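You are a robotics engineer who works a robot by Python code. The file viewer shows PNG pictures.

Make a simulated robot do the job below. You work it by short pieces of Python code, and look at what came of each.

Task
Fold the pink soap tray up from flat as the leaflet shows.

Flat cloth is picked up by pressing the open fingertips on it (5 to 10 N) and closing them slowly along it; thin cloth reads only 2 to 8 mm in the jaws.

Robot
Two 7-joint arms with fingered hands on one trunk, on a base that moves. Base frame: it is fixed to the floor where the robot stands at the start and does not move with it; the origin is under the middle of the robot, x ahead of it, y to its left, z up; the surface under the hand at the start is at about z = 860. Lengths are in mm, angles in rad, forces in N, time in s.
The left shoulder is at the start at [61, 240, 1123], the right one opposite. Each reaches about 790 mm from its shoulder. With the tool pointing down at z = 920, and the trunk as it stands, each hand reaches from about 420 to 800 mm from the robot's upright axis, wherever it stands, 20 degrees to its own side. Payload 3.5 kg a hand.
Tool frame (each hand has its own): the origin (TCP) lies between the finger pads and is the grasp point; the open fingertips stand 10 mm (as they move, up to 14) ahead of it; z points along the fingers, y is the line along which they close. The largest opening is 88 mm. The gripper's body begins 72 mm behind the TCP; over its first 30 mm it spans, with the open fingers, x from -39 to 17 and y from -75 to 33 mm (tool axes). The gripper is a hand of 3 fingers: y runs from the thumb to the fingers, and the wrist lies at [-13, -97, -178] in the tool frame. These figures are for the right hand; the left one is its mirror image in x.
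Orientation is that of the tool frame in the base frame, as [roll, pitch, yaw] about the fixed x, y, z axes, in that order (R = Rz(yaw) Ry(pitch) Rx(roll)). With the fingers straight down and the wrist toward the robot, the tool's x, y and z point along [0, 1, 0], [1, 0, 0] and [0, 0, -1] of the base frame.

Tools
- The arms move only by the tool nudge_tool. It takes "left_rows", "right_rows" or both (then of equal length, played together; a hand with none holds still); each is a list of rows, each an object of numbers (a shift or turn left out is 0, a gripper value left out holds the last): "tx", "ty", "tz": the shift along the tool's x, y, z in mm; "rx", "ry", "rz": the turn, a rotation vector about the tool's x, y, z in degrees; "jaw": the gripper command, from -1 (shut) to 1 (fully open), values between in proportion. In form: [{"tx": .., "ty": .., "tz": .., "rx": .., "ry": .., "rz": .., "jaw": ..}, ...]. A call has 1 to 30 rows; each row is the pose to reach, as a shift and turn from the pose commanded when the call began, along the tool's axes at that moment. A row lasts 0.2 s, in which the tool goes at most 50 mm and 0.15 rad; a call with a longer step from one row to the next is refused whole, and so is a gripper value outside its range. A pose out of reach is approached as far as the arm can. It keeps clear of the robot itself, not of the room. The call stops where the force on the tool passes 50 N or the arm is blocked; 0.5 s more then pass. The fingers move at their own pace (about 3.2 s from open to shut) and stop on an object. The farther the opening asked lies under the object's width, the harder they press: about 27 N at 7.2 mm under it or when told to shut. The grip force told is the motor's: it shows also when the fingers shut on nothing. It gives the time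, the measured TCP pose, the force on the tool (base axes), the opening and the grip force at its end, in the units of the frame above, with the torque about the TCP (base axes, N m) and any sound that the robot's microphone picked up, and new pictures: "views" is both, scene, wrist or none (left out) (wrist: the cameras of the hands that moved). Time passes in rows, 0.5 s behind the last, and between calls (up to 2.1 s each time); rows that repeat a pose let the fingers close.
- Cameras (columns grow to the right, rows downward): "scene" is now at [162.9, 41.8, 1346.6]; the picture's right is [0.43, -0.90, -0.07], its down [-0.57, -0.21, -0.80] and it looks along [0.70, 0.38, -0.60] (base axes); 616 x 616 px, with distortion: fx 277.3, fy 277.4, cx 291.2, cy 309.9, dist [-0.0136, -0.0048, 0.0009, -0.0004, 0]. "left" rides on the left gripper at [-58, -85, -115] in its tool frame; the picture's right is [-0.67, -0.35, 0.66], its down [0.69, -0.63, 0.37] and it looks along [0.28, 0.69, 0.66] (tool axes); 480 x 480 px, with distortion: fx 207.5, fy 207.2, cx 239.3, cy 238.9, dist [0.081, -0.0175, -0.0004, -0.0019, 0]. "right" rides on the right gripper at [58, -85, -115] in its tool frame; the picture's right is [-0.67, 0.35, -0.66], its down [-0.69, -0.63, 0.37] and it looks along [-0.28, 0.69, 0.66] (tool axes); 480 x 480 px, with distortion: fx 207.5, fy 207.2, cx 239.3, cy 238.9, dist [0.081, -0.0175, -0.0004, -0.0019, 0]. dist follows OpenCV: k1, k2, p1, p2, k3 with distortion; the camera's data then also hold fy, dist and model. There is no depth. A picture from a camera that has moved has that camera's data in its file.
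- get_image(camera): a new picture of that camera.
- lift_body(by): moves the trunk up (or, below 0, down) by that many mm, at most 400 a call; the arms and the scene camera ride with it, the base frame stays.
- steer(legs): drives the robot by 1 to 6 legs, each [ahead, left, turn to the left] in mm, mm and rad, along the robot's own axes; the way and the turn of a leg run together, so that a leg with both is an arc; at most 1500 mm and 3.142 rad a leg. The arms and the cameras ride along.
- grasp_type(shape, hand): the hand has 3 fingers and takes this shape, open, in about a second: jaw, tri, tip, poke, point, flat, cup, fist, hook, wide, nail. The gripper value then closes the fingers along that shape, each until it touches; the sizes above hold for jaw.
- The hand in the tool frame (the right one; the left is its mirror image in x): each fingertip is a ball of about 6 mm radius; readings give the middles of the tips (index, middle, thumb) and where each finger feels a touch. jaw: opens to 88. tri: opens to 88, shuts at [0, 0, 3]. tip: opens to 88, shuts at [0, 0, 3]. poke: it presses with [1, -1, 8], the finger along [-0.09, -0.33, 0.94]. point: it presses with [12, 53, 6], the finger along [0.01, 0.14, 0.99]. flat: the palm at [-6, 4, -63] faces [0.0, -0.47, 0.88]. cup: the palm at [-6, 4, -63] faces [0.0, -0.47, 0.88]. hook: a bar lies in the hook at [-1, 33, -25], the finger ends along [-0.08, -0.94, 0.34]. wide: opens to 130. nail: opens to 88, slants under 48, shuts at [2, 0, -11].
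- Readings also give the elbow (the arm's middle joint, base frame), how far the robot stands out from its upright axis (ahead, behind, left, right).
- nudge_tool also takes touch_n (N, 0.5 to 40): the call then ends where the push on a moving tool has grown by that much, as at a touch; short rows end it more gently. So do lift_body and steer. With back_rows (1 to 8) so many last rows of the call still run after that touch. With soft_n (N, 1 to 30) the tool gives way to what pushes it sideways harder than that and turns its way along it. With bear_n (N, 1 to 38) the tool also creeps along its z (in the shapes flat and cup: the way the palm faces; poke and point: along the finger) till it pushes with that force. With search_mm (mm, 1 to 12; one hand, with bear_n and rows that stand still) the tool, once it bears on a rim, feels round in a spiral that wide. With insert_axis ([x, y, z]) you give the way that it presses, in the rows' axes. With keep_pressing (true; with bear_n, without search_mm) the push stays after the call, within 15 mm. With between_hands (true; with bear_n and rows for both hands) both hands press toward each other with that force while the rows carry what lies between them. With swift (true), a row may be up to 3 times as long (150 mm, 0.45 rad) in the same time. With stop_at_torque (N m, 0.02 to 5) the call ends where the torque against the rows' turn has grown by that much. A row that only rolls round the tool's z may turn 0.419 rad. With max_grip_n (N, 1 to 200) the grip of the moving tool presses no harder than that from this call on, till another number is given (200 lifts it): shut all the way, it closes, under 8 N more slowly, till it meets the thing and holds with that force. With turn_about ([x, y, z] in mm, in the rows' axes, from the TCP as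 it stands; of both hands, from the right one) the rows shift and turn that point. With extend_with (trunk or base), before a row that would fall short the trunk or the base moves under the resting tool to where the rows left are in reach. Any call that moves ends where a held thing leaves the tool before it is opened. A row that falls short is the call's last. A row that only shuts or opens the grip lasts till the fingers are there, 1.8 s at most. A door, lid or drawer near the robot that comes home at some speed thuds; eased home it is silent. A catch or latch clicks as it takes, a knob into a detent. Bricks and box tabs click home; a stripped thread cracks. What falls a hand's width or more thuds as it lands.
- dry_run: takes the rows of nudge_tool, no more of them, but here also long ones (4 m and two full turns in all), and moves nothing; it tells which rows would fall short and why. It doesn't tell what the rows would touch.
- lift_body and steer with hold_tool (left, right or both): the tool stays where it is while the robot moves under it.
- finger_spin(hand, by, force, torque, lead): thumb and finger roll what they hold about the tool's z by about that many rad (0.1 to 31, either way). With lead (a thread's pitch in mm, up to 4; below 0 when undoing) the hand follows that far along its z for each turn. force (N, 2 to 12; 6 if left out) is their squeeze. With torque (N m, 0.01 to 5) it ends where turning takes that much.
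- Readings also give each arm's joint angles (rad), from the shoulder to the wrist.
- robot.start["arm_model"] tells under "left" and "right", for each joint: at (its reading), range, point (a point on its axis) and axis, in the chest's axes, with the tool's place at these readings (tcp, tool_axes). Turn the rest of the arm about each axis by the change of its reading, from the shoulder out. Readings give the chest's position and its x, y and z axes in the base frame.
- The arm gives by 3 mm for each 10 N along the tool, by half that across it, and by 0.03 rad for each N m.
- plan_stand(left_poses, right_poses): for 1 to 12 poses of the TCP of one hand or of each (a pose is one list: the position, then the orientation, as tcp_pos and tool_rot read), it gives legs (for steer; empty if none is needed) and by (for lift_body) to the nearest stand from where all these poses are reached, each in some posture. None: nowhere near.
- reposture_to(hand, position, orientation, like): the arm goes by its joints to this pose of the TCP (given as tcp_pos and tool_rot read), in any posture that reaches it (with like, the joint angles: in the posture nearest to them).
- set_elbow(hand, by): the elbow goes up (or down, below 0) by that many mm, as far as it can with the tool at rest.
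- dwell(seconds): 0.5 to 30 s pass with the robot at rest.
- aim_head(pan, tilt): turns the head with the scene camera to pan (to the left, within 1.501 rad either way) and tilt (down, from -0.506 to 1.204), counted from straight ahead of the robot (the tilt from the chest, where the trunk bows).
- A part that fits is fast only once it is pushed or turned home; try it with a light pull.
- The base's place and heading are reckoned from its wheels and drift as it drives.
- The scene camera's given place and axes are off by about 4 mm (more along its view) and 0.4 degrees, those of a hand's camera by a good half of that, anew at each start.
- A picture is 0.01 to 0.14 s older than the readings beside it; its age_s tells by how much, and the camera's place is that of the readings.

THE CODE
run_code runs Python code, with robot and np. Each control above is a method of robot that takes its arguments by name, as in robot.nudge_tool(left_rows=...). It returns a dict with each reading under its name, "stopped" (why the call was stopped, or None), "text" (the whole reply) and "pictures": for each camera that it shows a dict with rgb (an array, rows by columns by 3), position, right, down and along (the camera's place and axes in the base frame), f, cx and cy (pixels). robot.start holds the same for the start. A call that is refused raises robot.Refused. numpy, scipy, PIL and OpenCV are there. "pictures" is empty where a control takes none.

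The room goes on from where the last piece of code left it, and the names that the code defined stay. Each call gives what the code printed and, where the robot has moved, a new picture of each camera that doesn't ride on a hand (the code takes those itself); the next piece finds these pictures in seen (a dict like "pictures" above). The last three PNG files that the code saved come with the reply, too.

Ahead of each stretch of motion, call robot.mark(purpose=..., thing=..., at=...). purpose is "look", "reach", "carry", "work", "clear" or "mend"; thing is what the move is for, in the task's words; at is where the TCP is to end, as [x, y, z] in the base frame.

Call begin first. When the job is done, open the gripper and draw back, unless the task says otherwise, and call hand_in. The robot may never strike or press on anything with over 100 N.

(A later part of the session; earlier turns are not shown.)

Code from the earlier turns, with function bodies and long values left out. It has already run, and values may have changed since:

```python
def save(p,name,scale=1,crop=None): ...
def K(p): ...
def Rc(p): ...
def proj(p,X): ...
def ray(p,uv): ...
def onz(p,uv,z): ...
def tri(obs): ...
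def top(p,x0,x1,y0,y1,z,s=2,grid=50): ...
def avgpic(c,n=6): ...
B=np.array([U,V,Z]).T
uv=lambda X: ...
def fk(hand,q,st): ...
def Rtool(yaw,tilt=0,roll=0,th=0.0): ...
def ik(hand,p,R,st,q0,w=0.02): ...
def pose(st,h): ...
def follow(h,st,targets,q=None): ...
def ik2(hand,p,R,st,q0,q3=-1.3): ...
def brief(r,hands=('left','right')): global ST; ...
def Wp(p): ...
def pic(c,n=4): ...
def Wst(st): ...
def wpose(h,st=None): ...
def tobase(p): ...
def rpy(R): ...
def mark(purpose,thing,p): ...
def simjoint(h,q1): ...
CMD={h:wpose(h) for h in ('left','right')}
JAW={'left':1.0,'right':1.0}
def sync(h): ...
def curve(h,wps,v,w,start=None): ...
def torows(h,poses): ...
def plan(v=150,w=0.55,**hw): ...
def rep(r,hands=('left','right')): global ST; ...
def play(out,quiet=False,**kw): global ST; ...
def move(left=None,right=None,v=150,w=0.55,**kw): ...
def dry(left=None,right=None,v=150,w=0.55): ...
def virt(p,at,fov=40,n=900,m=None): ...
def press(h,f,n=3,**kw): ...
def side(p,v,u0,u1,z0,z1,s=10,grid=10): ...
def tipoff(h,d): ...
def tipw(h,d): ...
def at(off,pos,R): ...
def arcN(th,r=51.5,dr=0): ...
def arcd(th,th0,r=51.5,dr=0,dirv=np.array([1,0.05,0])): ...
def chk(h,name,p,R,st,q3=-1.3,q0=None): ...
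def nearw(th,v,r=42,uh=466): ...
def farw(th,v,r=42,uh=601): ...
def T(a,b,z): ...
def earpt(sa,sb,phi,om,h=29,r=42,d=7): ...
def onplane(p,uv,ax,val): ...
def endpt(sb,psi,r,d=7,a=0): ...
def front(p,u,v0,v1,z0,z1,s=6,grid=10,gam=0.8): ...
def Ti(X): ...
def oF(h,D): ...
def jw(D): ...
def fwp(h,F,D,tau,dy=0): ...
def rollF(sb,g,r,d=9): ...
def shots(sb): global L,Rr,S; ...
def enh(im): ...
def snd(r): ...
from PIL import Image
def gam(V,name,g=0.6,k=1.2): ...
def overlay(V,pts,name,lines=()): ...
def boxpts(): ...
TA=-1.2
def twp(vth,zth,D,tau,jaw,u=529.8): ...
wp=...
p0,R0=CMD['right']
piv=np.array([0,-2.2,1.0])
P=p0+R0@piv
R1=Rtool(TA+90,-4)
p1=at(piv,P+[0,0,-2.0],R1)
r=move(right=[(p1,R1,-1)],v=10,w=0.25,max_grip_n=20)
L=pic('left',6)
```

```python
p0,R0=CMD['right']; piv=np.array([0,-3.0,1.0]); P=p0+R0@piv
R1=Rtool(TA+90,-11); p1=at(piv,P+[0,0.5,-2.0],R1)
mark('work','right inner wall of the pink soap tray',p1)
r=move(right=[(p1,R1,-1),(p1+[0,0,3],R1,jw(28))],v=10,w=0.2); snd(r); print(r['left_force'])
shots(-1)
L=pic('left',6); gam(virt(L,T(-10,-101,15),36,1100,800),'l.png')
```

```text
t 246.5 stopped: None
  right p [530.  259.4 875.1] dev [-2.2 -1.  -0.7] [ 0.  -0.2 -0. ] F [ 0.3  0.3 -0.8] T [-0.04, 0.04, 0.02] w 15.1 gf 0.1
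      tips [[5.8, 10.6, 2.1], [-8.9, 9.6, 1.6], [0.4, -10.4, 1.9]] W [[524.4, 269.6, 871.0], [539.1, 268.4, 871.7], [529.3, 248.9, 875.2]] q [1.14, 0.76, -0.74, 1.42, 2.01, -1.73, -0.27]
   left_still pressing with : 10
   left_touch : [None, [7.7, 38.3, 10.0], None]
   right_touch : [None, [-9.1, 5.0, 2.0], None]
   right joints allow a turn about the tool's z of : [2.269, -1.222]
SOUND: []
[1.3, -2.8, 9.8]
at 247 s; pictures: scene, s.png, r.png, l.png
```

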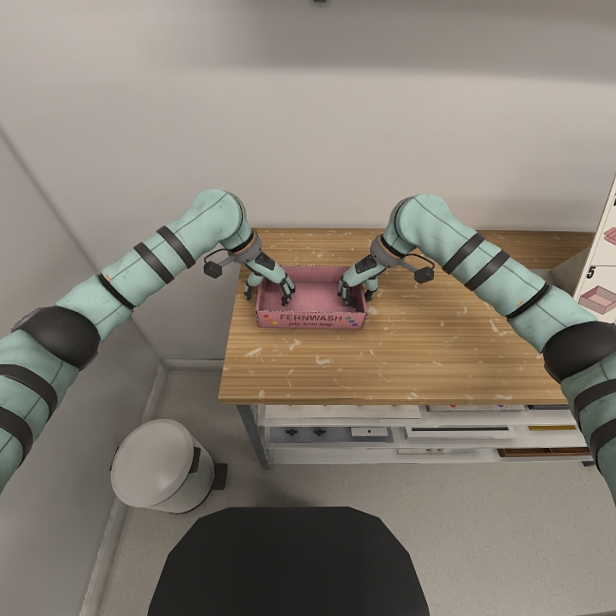

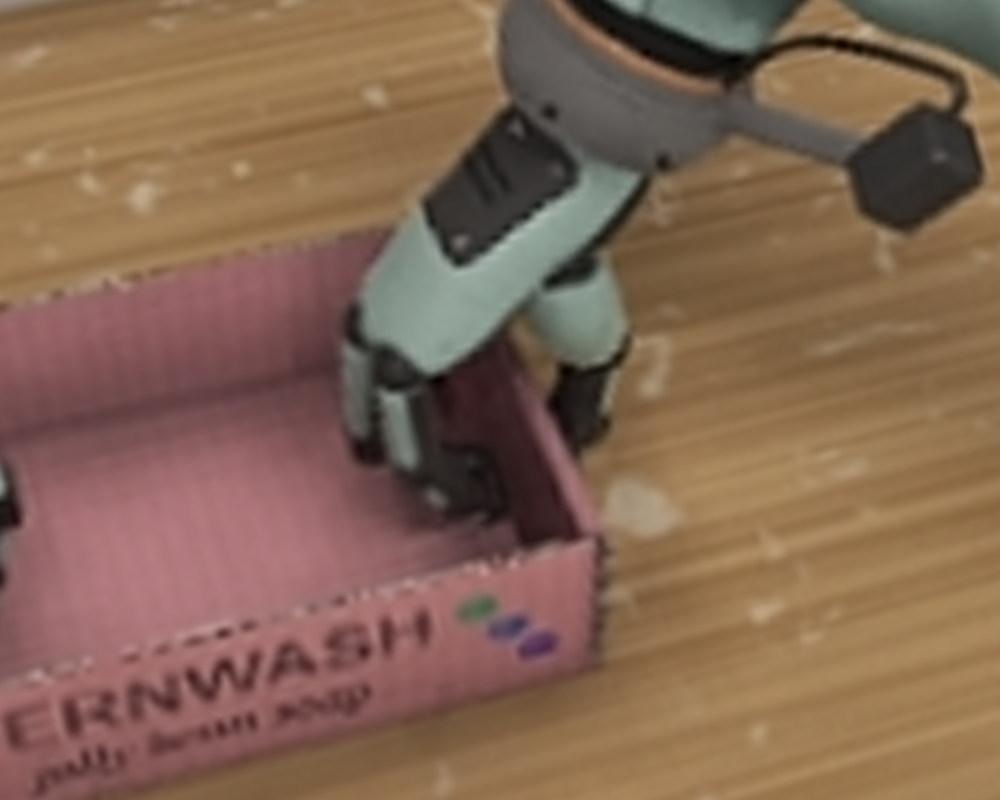

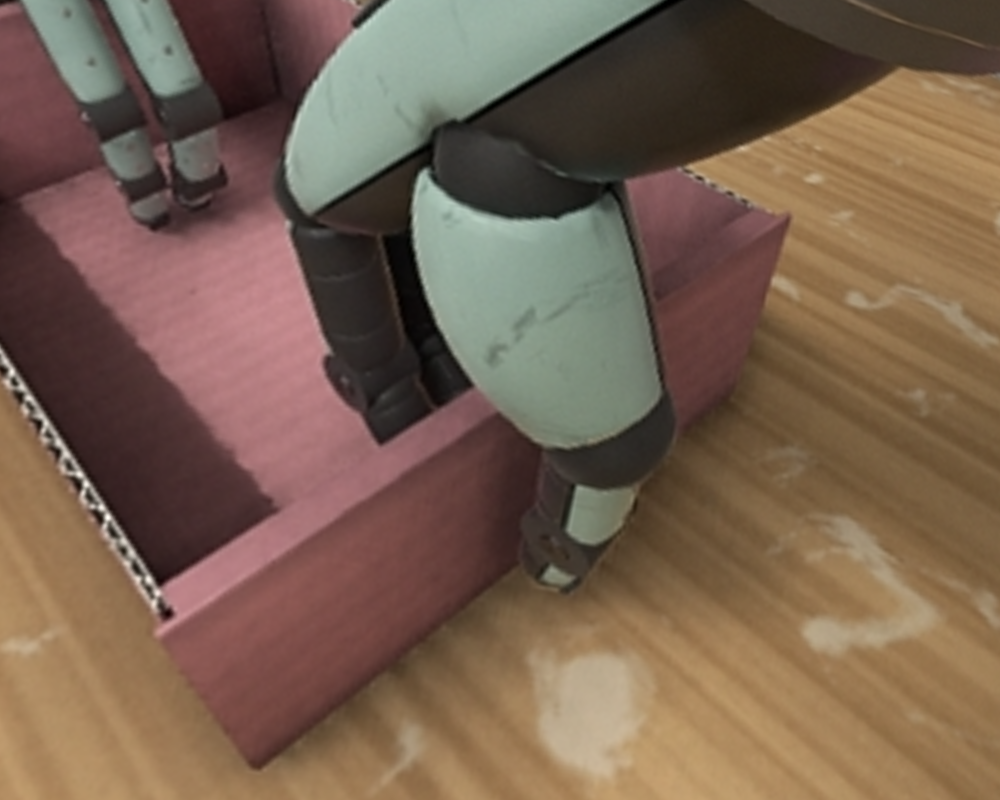

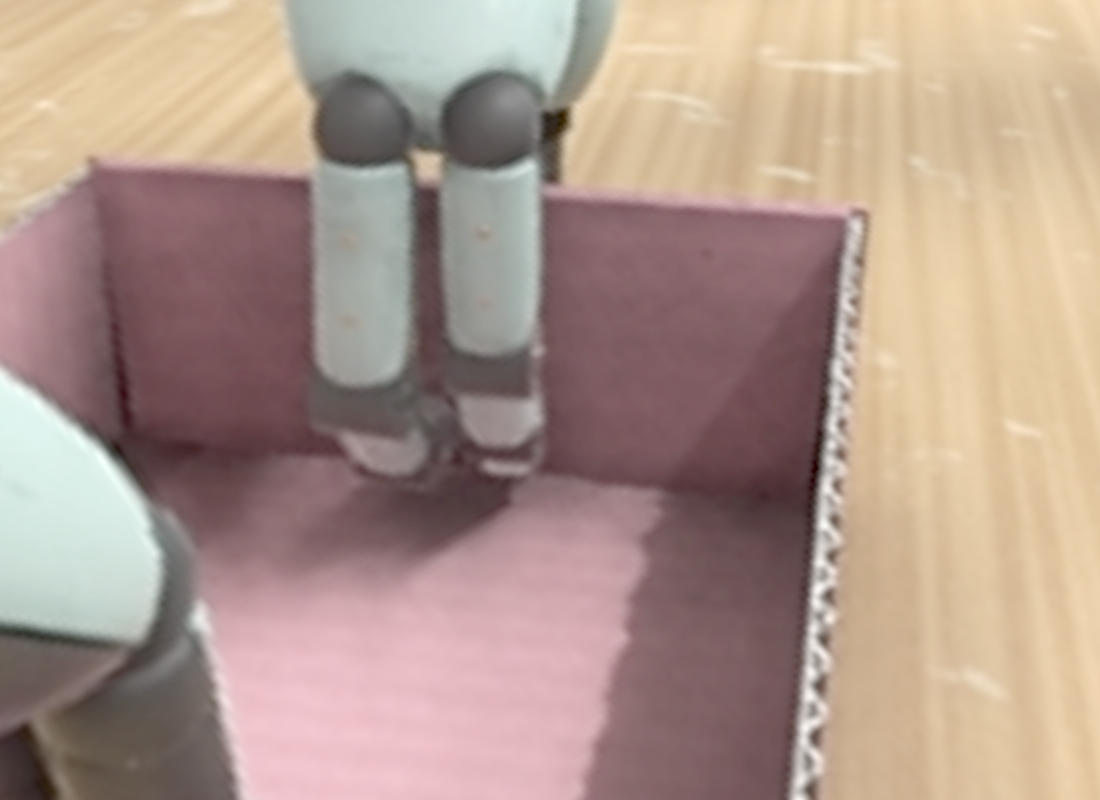

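```python
TC=np.array([535.0,364.3,860.])
p0,R0=CMD['right']
wp=[(p0+[0,2,12],R0,jw(36)),fwp('right',T(0,-89,64),60,-8),fwp('right',T(0,-101.3,66),76,-6)]
mark('reach','top of the right inner wall',wp[-1][0])
r=move(right=wp,v=80); snd(r)
L=pic('left',6); gam(virt(L,T(-10,-101,15),36,1100,800),'l.png')
Rr=pic('right',2); save(virt(Rr,T(0,-95,40),65,1000,800),'r.png')
S=pic('scene',2); save(virt(S,T(0,-95,45),26,1000,800),'s.png')
```

```text
t 248.8 stopped: None
  right p [528.4 224.  932.2] dev [-1.7 -1.6 -0.8] [-0.2 -0.3 -0.1] F [-0.7 -0.5 -0.4] T [-0.01, -0.02, -0.03] w 63.9 gf 0.0
      tips [[5.1, 36.2, 3.8], [-10.0, 36.7, 3.9], [-0.6, -38.2, 3.4]] W [[524.1, 259.7, 924.5], [539.2, 259.9, 924.4], [528.1, 185.7, 932.9]] q [1.15, 0.89, -0.66, 1.47, 2.2, -1.79, -0.29]
   left_still pressing with : 10
   left_touch : [None, [8.3, 38.2, 10.5], None]
   right joints allow a turn about the tool's z of : [2.443, -0.873]
SOUND: []
at 249 s; pictures: scene, l.png, r.png, s.png
```

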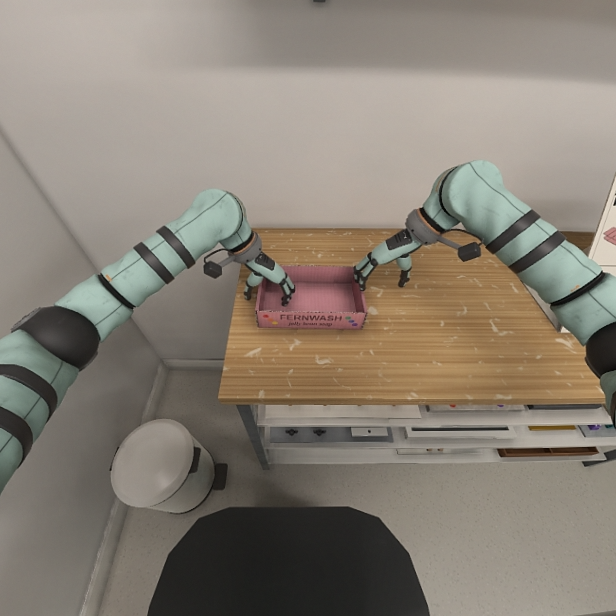

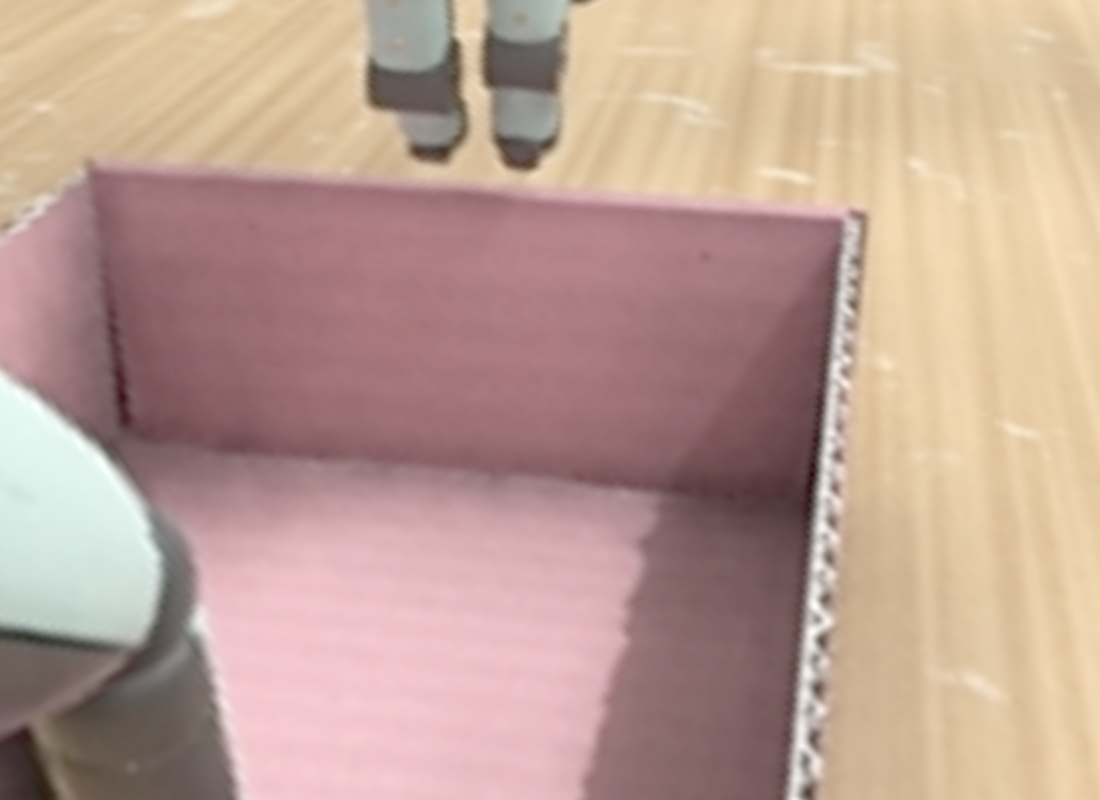

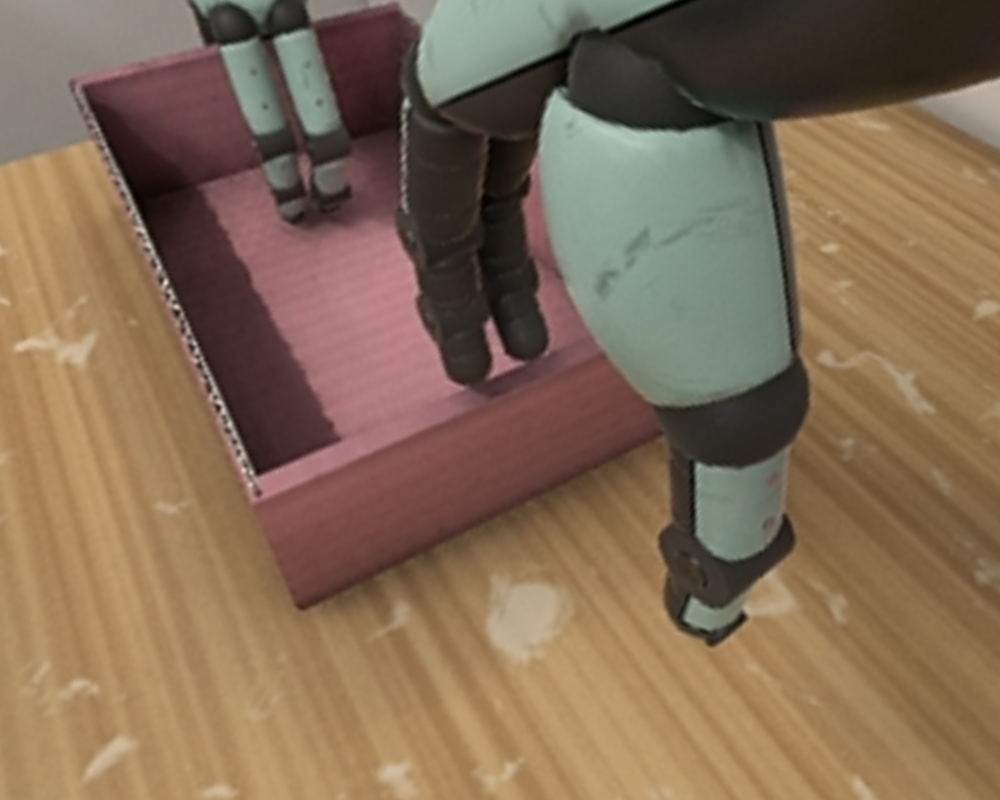

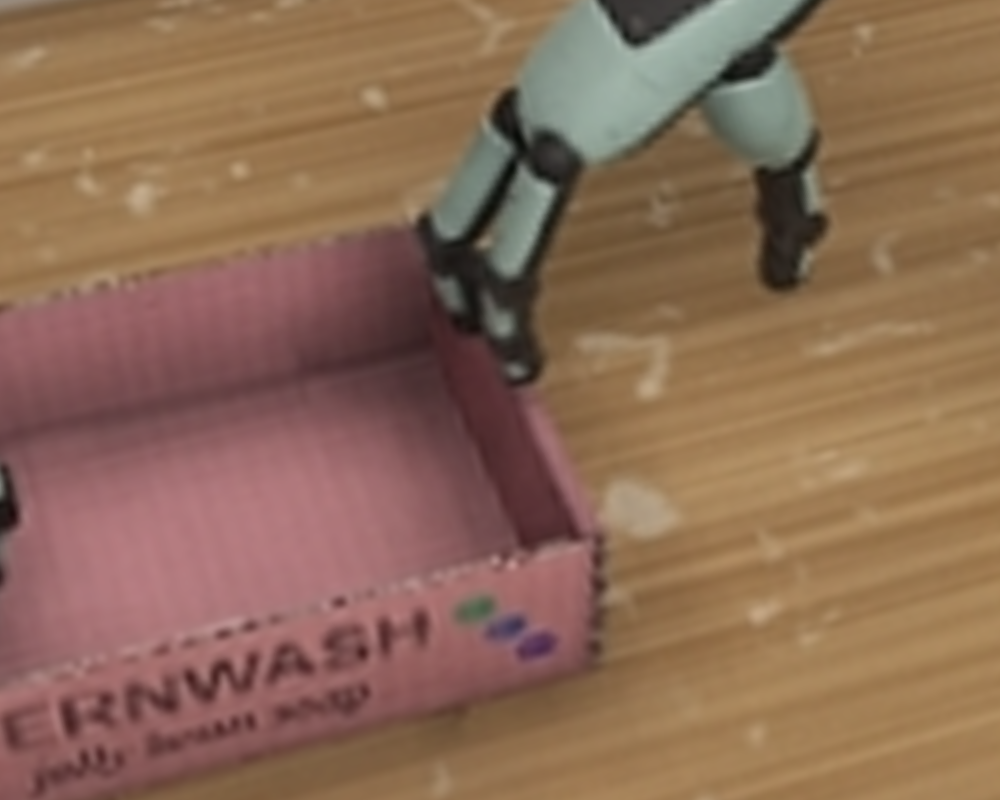

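```python
p0,R0=CMD['right']; p1=p0+[3.5,3.0,-3.0]
mark('work','top of the right inner wall',p1+[0,0,-3])
r=move(right=[(p1,R0,JAW['right'])],v=20); snd(r)
r=press('right',10,n=5); snd(r)
L=pic('left',6); gam(virt(L,T(-10,-101,15),36,1100,800),'l.png')
Rr=pic('right',2); save(virt(Rr,T(0,-95,40),65,1000,800),'r.png')
S=pic('scene',2); save(virt(S,T(0,-95,45),26,1000,800),'s.png')
```

```text
t 249.5 stopped: None
  right p [531.  227.2 930.6] dev [-2.6 -1.3  0.6] [-0.2 -0.2 -0.1] F [-0.2 -0.2  0.1] T [-0.01, -0.03, -0.01] w 63.8 gf 0.1
      tips [[5.1, 36.2, 3.8], [-10.0, 36.7, 3.9], [-0.6, -38.2, 3.4]] W [[526.7, 262.9, 922.9], [541.8, 263.1, 922.8], [530.7, 188.9, 931.3]] q [1.16, 0.88, -0.66, 1.45, 2.19, -1.78, -0.29]
   left_still pressing with : 10
   left_touch : [[-7.5, 41.5, 8.8], [7.7, 39.3, 10.2], None]
   right joints allow a turn about the tool's z of : [2.443, -0.873]
SOUND: []
t 251.0 stopped: None
  right p [530.8 229.7 922.7] dev [-2.8  1.1 -7.3] [ 0.5 -0.1 -0. ] F [-0.3  1.9  3.8] T [0.12, -0.04, 0.02] w 65.6 gf 0.0
      tips [[5.5, 39.2, 3.3], [-9.3, 38.7, 2.5], [-0.6, -38.2, 3.4]] W [[526.1, 268.5, 915.6], [540.9, 267.8, 916.5], [530.6, 191.4, 923.0]] q [1.14, 0.87, -0.66, 1.44, 2.18, -1.77, -0.31]
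   left_mean force : [0.57, -2.06, 9.54]
   left_still pressing with : 10
   left_touch : [[-8.9, 39.1, 8.8], [8.1, 38.1, 9.8], None]
   right_mean force : [0.14, 0.58, 5.9]
   right_still pressing with : 10
   right_touch : [[5.1, 34.7, 5.8], [-9.0, 35.7, 5.6], None]
   right joints allow a turn about the tool's z of : [2.443, -0.873]
   heard : click, click
SOUND: ['heard: click, click']
at 251 s; pictures: scene, l.png, r.png, s.png
```

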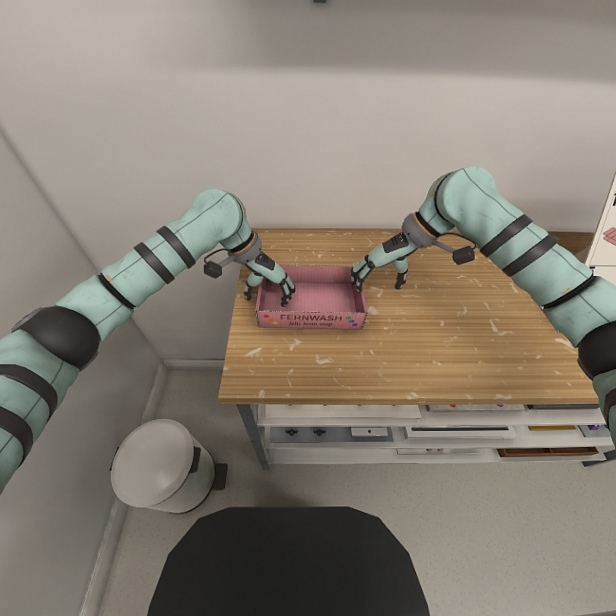

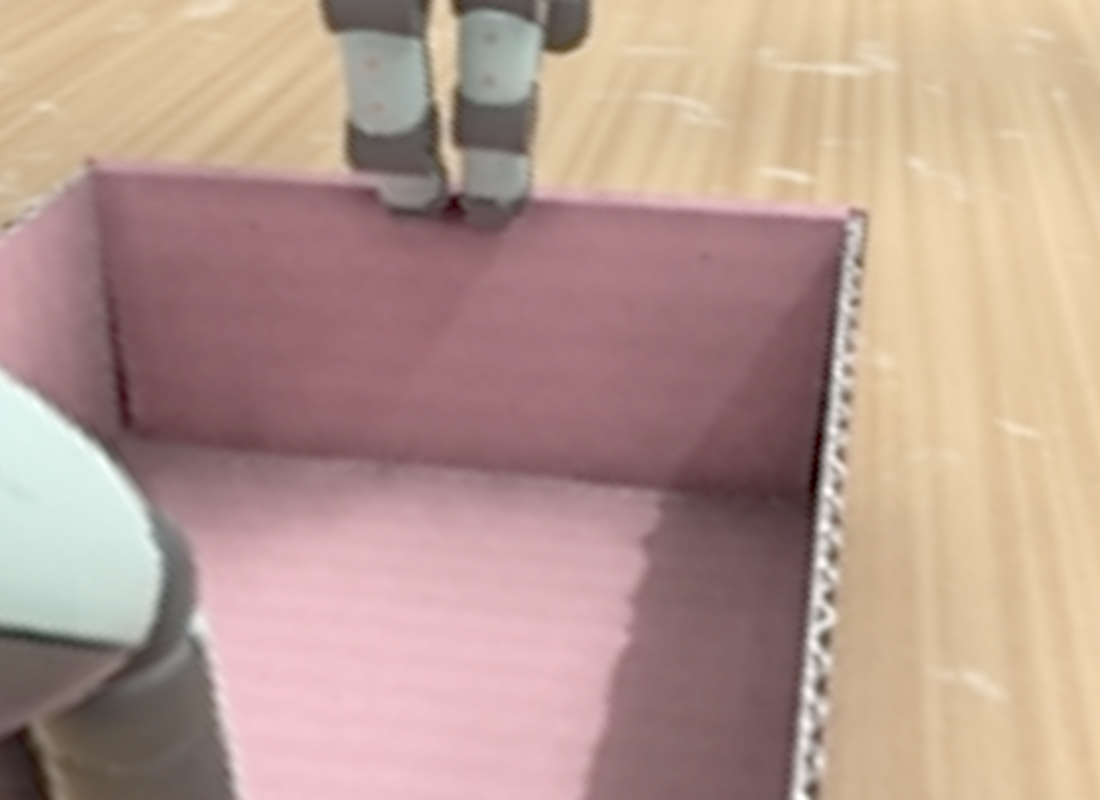

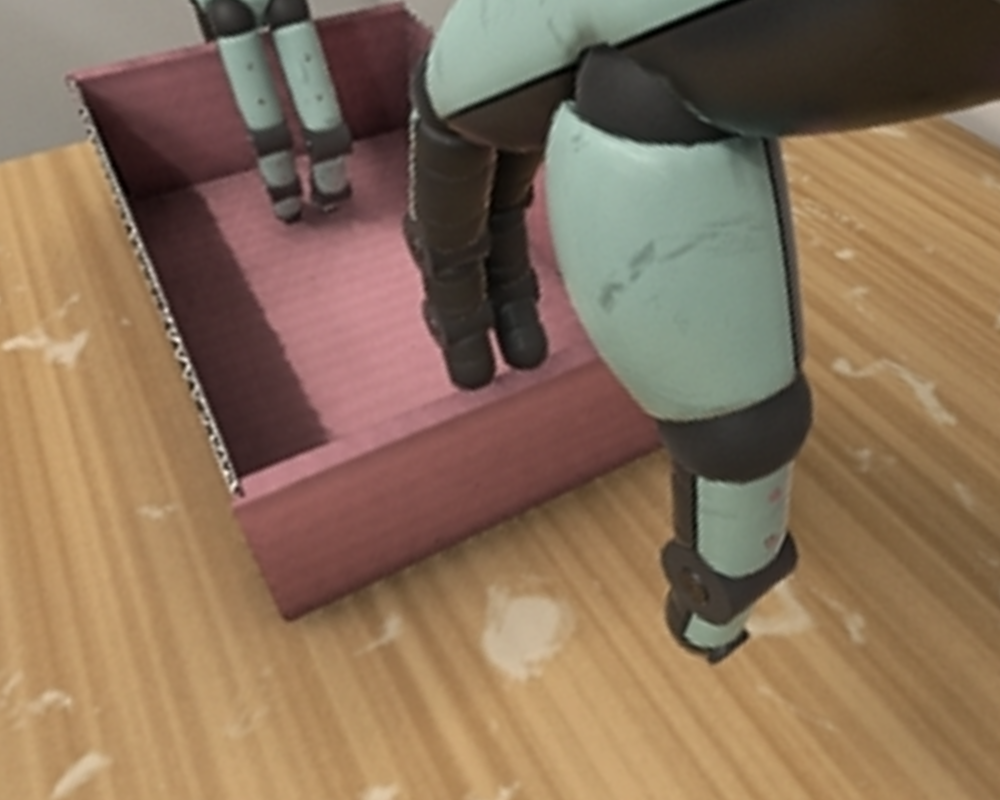

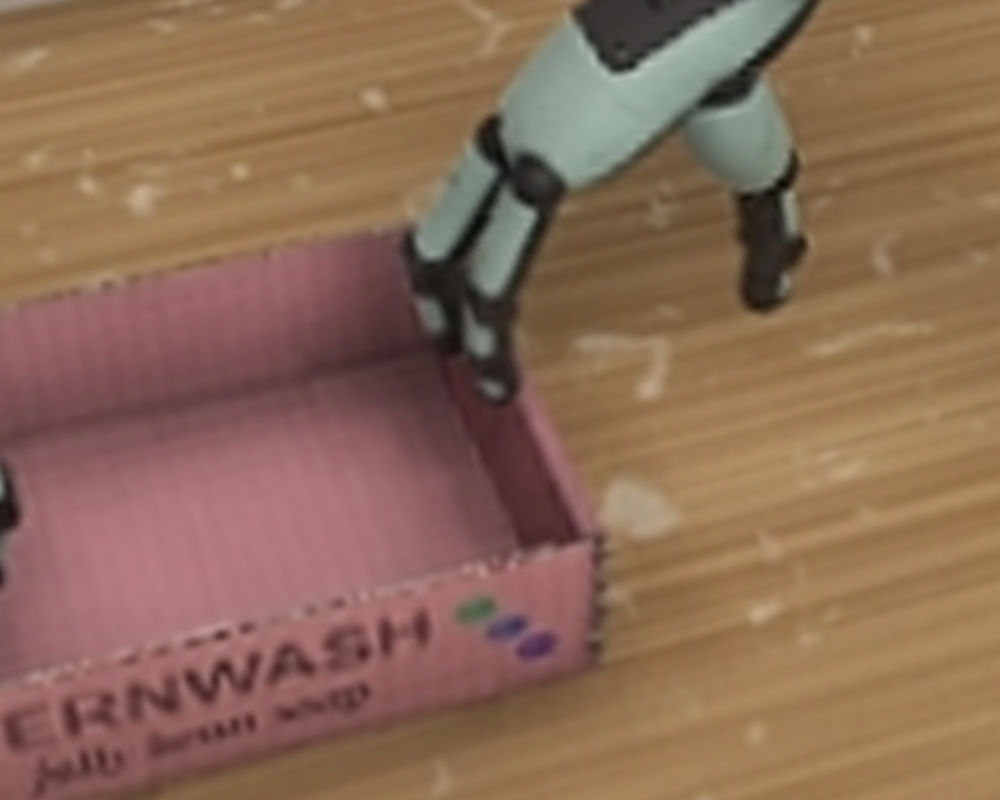

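```python
sync('left'); sync('right')
pl,Rl=CMD['left']; pr,Rr_=CMD['right']
wl=[(pl+[0,0,25],Rl,JAW['left']),(pl+[0,3,75],Rl,0.8),(pl+[-60,85,150],Rl,1.0)]
wr=[(pr+[0,1,18],Rr_,JAW['right']),(pr+[0,0,50],Rr_,0.8),(pr+[-60,-25,105],Rr_,1.0)]
dry(left=wl,right=wr)
mark('clear','pink soap tray',wr[-1][0])
r=move(left=wl,right=wr,v=130); snd(r)
S=pic('scene',6); VS=virt(S,T(0,0,30),32,1200,800); save(VS,'s.png')
L=pic('left',6); VL=virt(L,T(0,0,20),55,1100,900); gam(VL,'l.png',0.75,1.15)
Rr=pic('right',6); VR=virt(Rr,T(0,0,20),55,1100,900); gam(VR,'r.png',0.75,1.15)
```

```text
8 rows: every row is in reach
left fingertips at the last pose, as now bent (base frame): [[346.0, 596.0, 1016.0], [361.0, 598.0, 1016.0], [336.0, 670.0, 1030.0]]
right fingertips at the last pose, as now bent (base frame): [[404.0, 337.0, 1018.0], [418.0, 340.0, 1018.0], [424.0, 263.0, 1026.0]]
t 253.3 stopped: None
  left p [ 473.2  541.1 1022.8] dev [-0.9 -1.1 -4.8] [ 0.9 -0.1 -0.1] F [-0.1 -0.7 -0.4] T [0.02, 0.03, 0.02] w 86.2 gf 0.1
      tips [[-5.1, 49.2, 1.7], [8.6, 50.6, 3.2], [0.1, -50.1, 0.6]] W [[467.9, 493.1, 1012.1], [481.5, 491.9, 1010.3], [473.6, 590.4, 1031.5]] q [1.35, 0.92, -0.7, 1.67, 2.37, -1.94, 0.08]
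  right p [ 471.9  201.9 1025. ] dev [ 1.1 -2.8 -2.7] [-0.7  0.2 -0.1] F [0.4 0.2 0.8] T [-0.01, 0.02, 0.02] w 81.7 gf 0.1
      tips [[5.3, 47.3, 3.3], [-9.2, 49.9, 2.6], [0.0, -50.1, 1.7]] W [[467.6, 248.7, 1016.6], [482.2, 251.0, 1017.0], [470.8, 151.9, 1028.7]] q [1.23, 1.13, -0.63, 1.72, 2.46, -1.86, -0.09]
   left joints allow a turn about the tool's z of : [0.524, -3.142]
   right joints allow a turn about the tool's z of : [3.142, -0.524]
SOUND: []
at 256 s; pictures: scene, s.png, l.png, r.png
```

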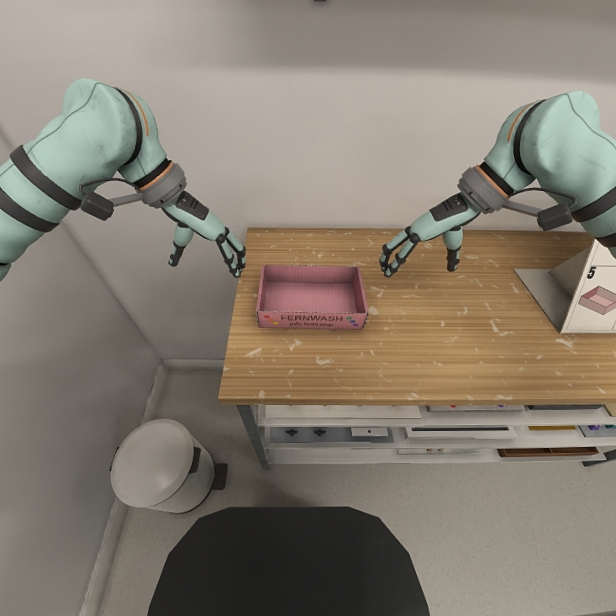

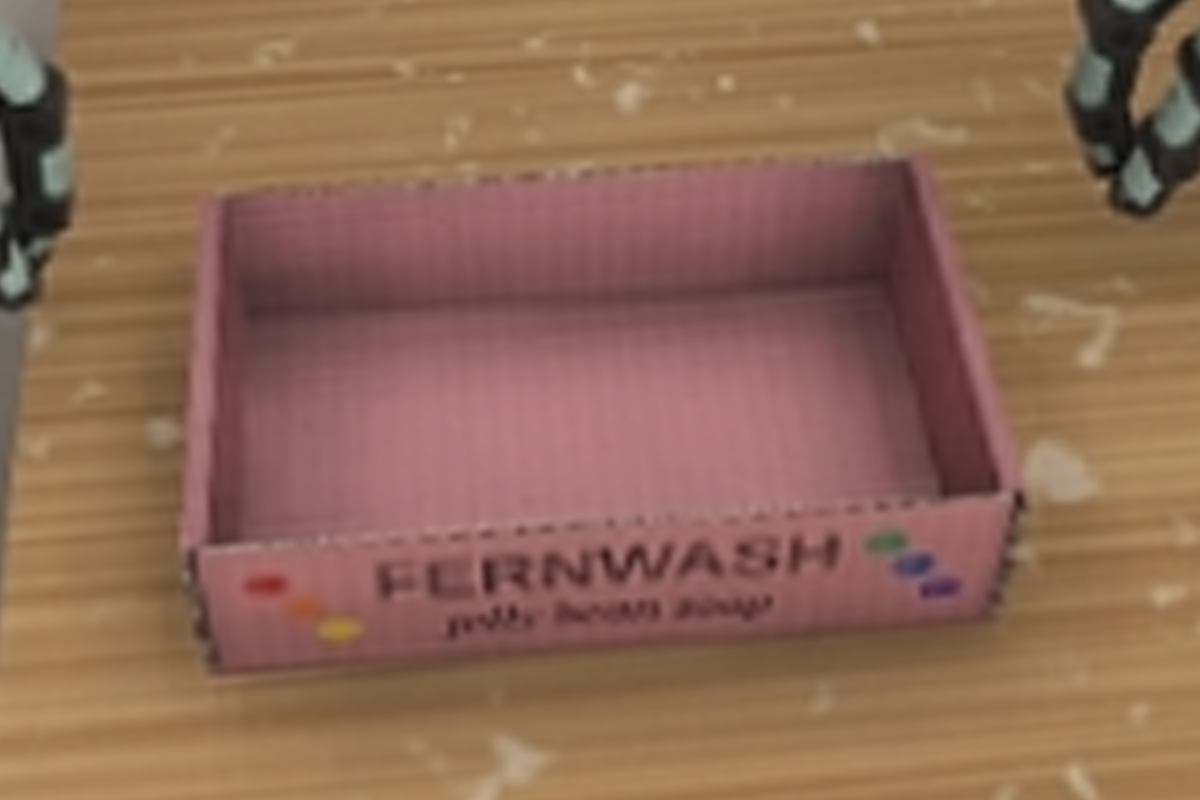

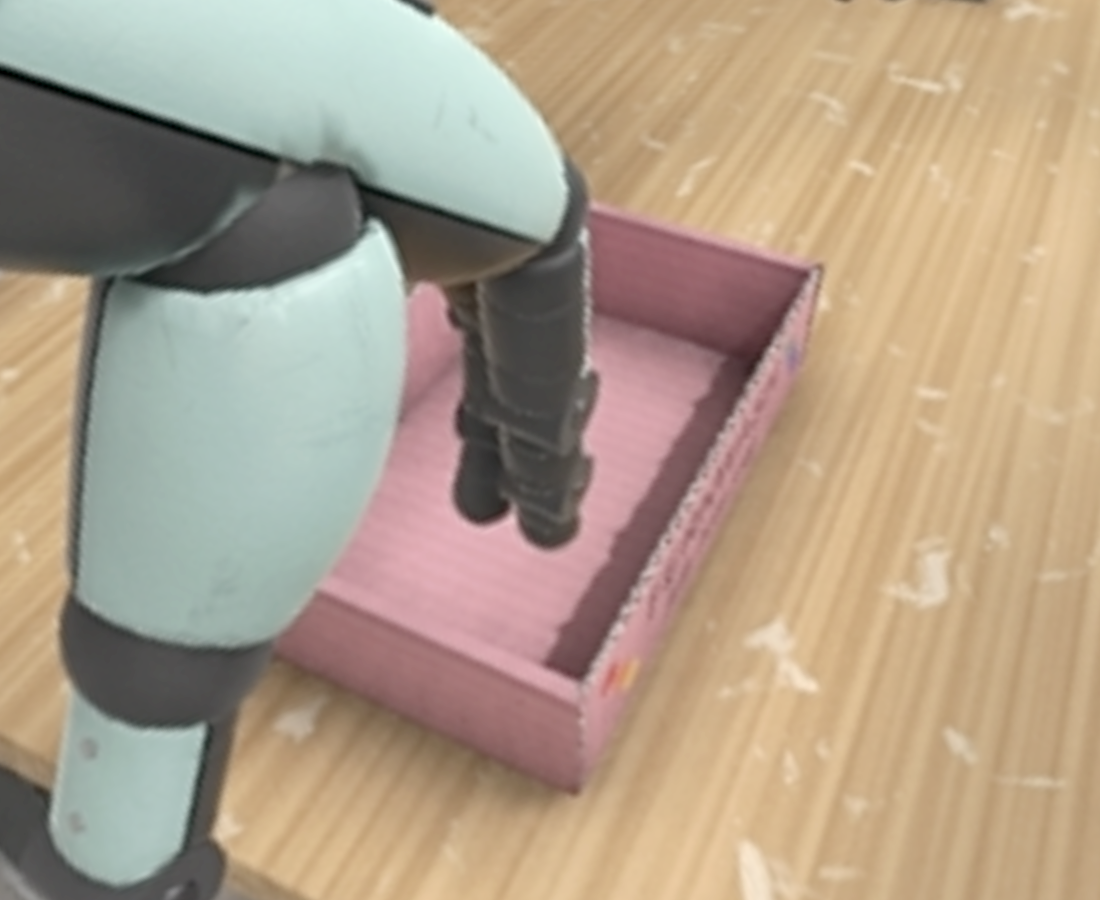

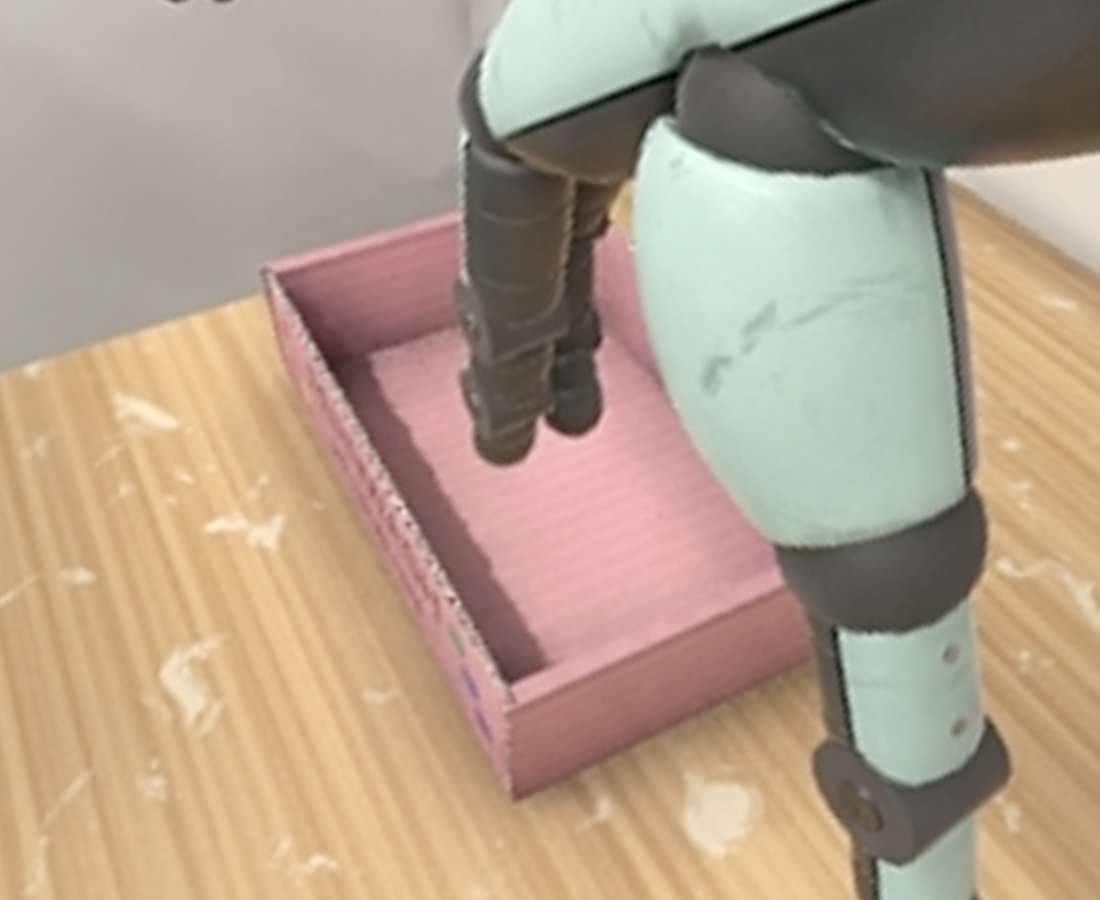

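```python
S2=pic('scene',8); V2=virt(S2,T(0,0,30),32,1200,800); save(V2,'s.png')
print('diff',np.abs(V2['rgb'].astype(float)-VS['rgb']).mean())
P0=dict(robot.start['pictures']['scene']) if robot.start.get('pictures') else None
if P0:
    for k in('position','right','down','along'): P0[k]=np.array(P0[k])@B
    for k in('fy','dist'): P0.setdefault(k,S2[k])
    a=top(P0,300,830,-350,560,860,1.2); b=top(S2,300,830,-350,560,860,1.2)
    Image.fromarray(np.vstack([a,b])).save('cmp.png')
```

```text
diff 0.9194340277777778
at 259 s; pictures: s.png, cmp.png
```

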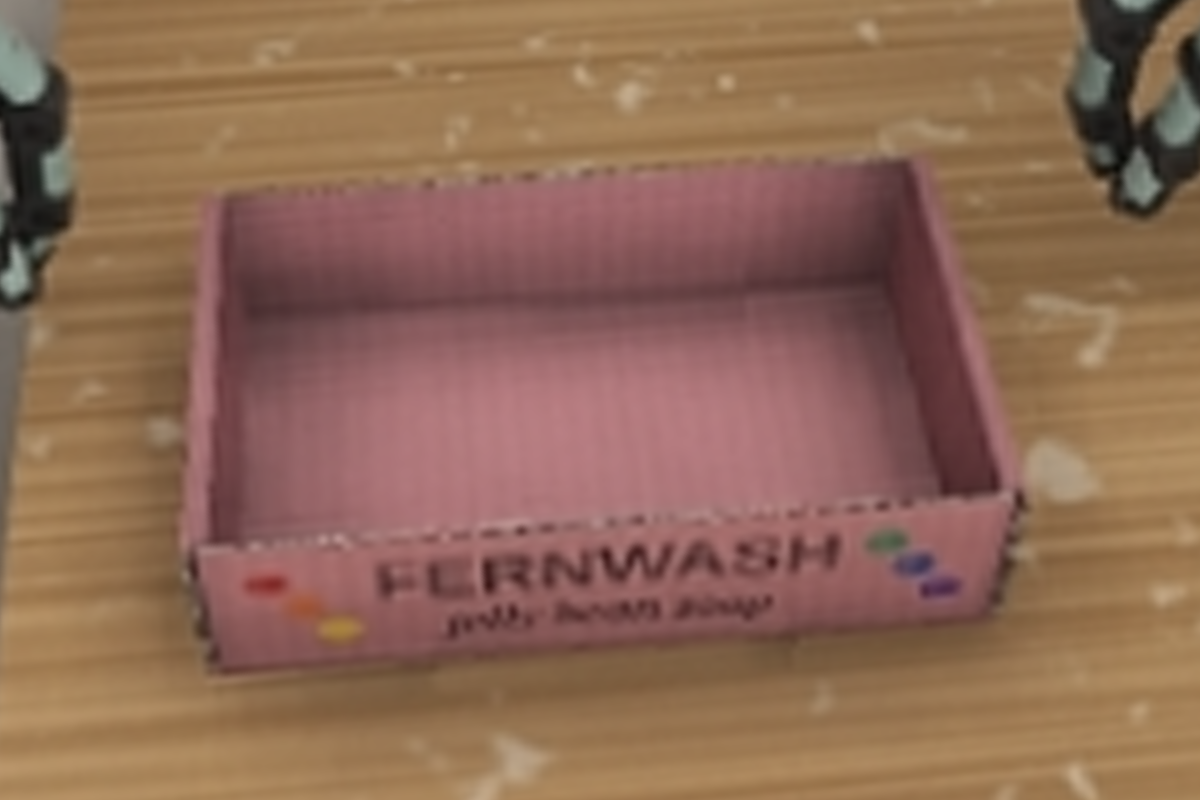

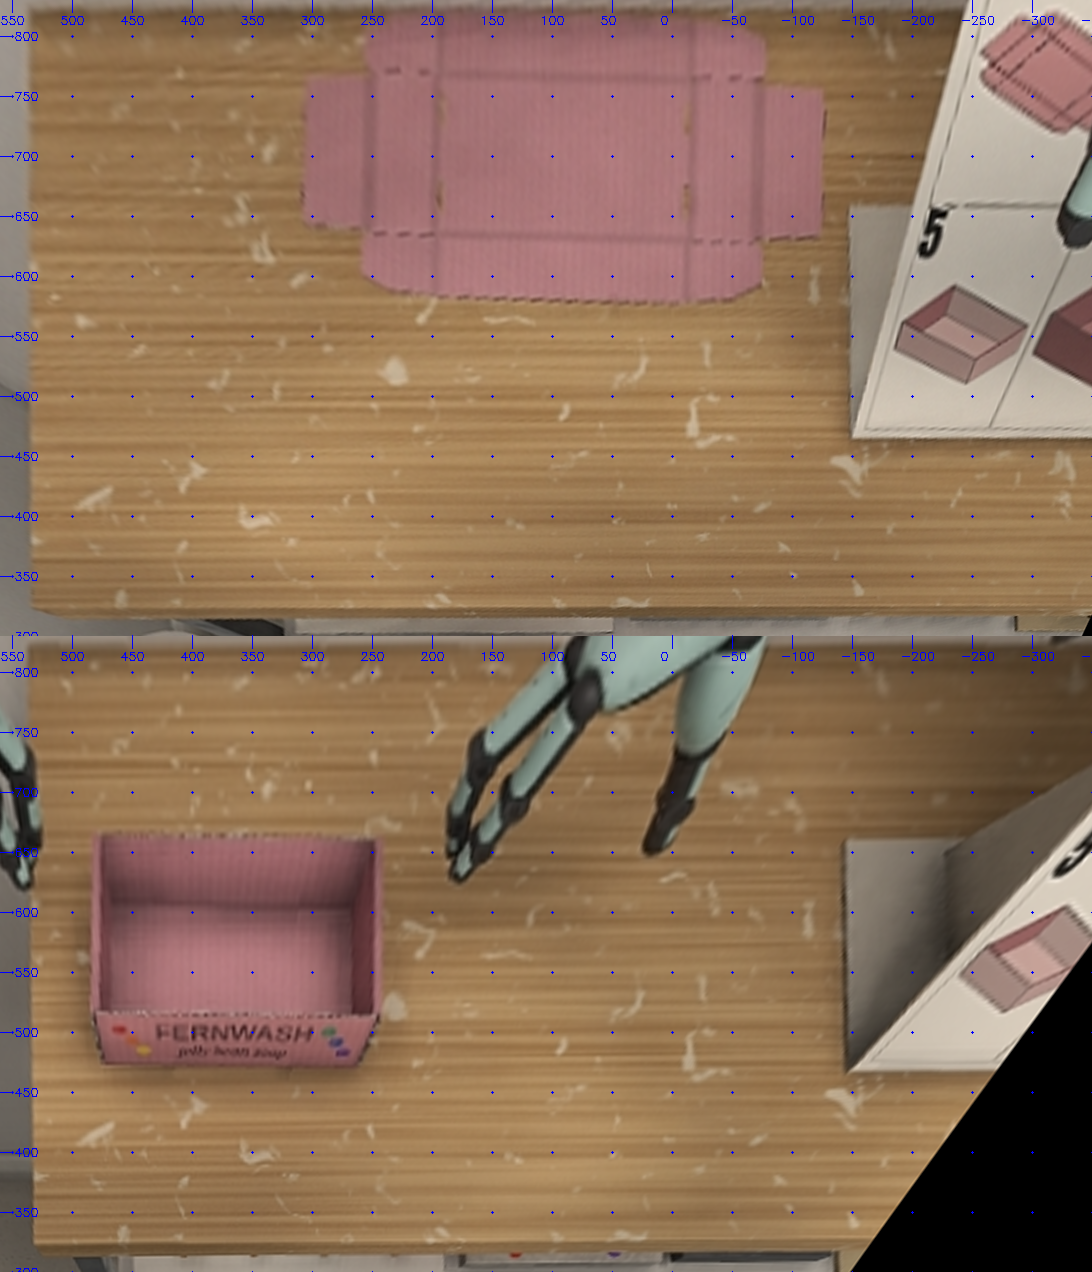

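Request:
hand_in()

```text
Handed in.
```

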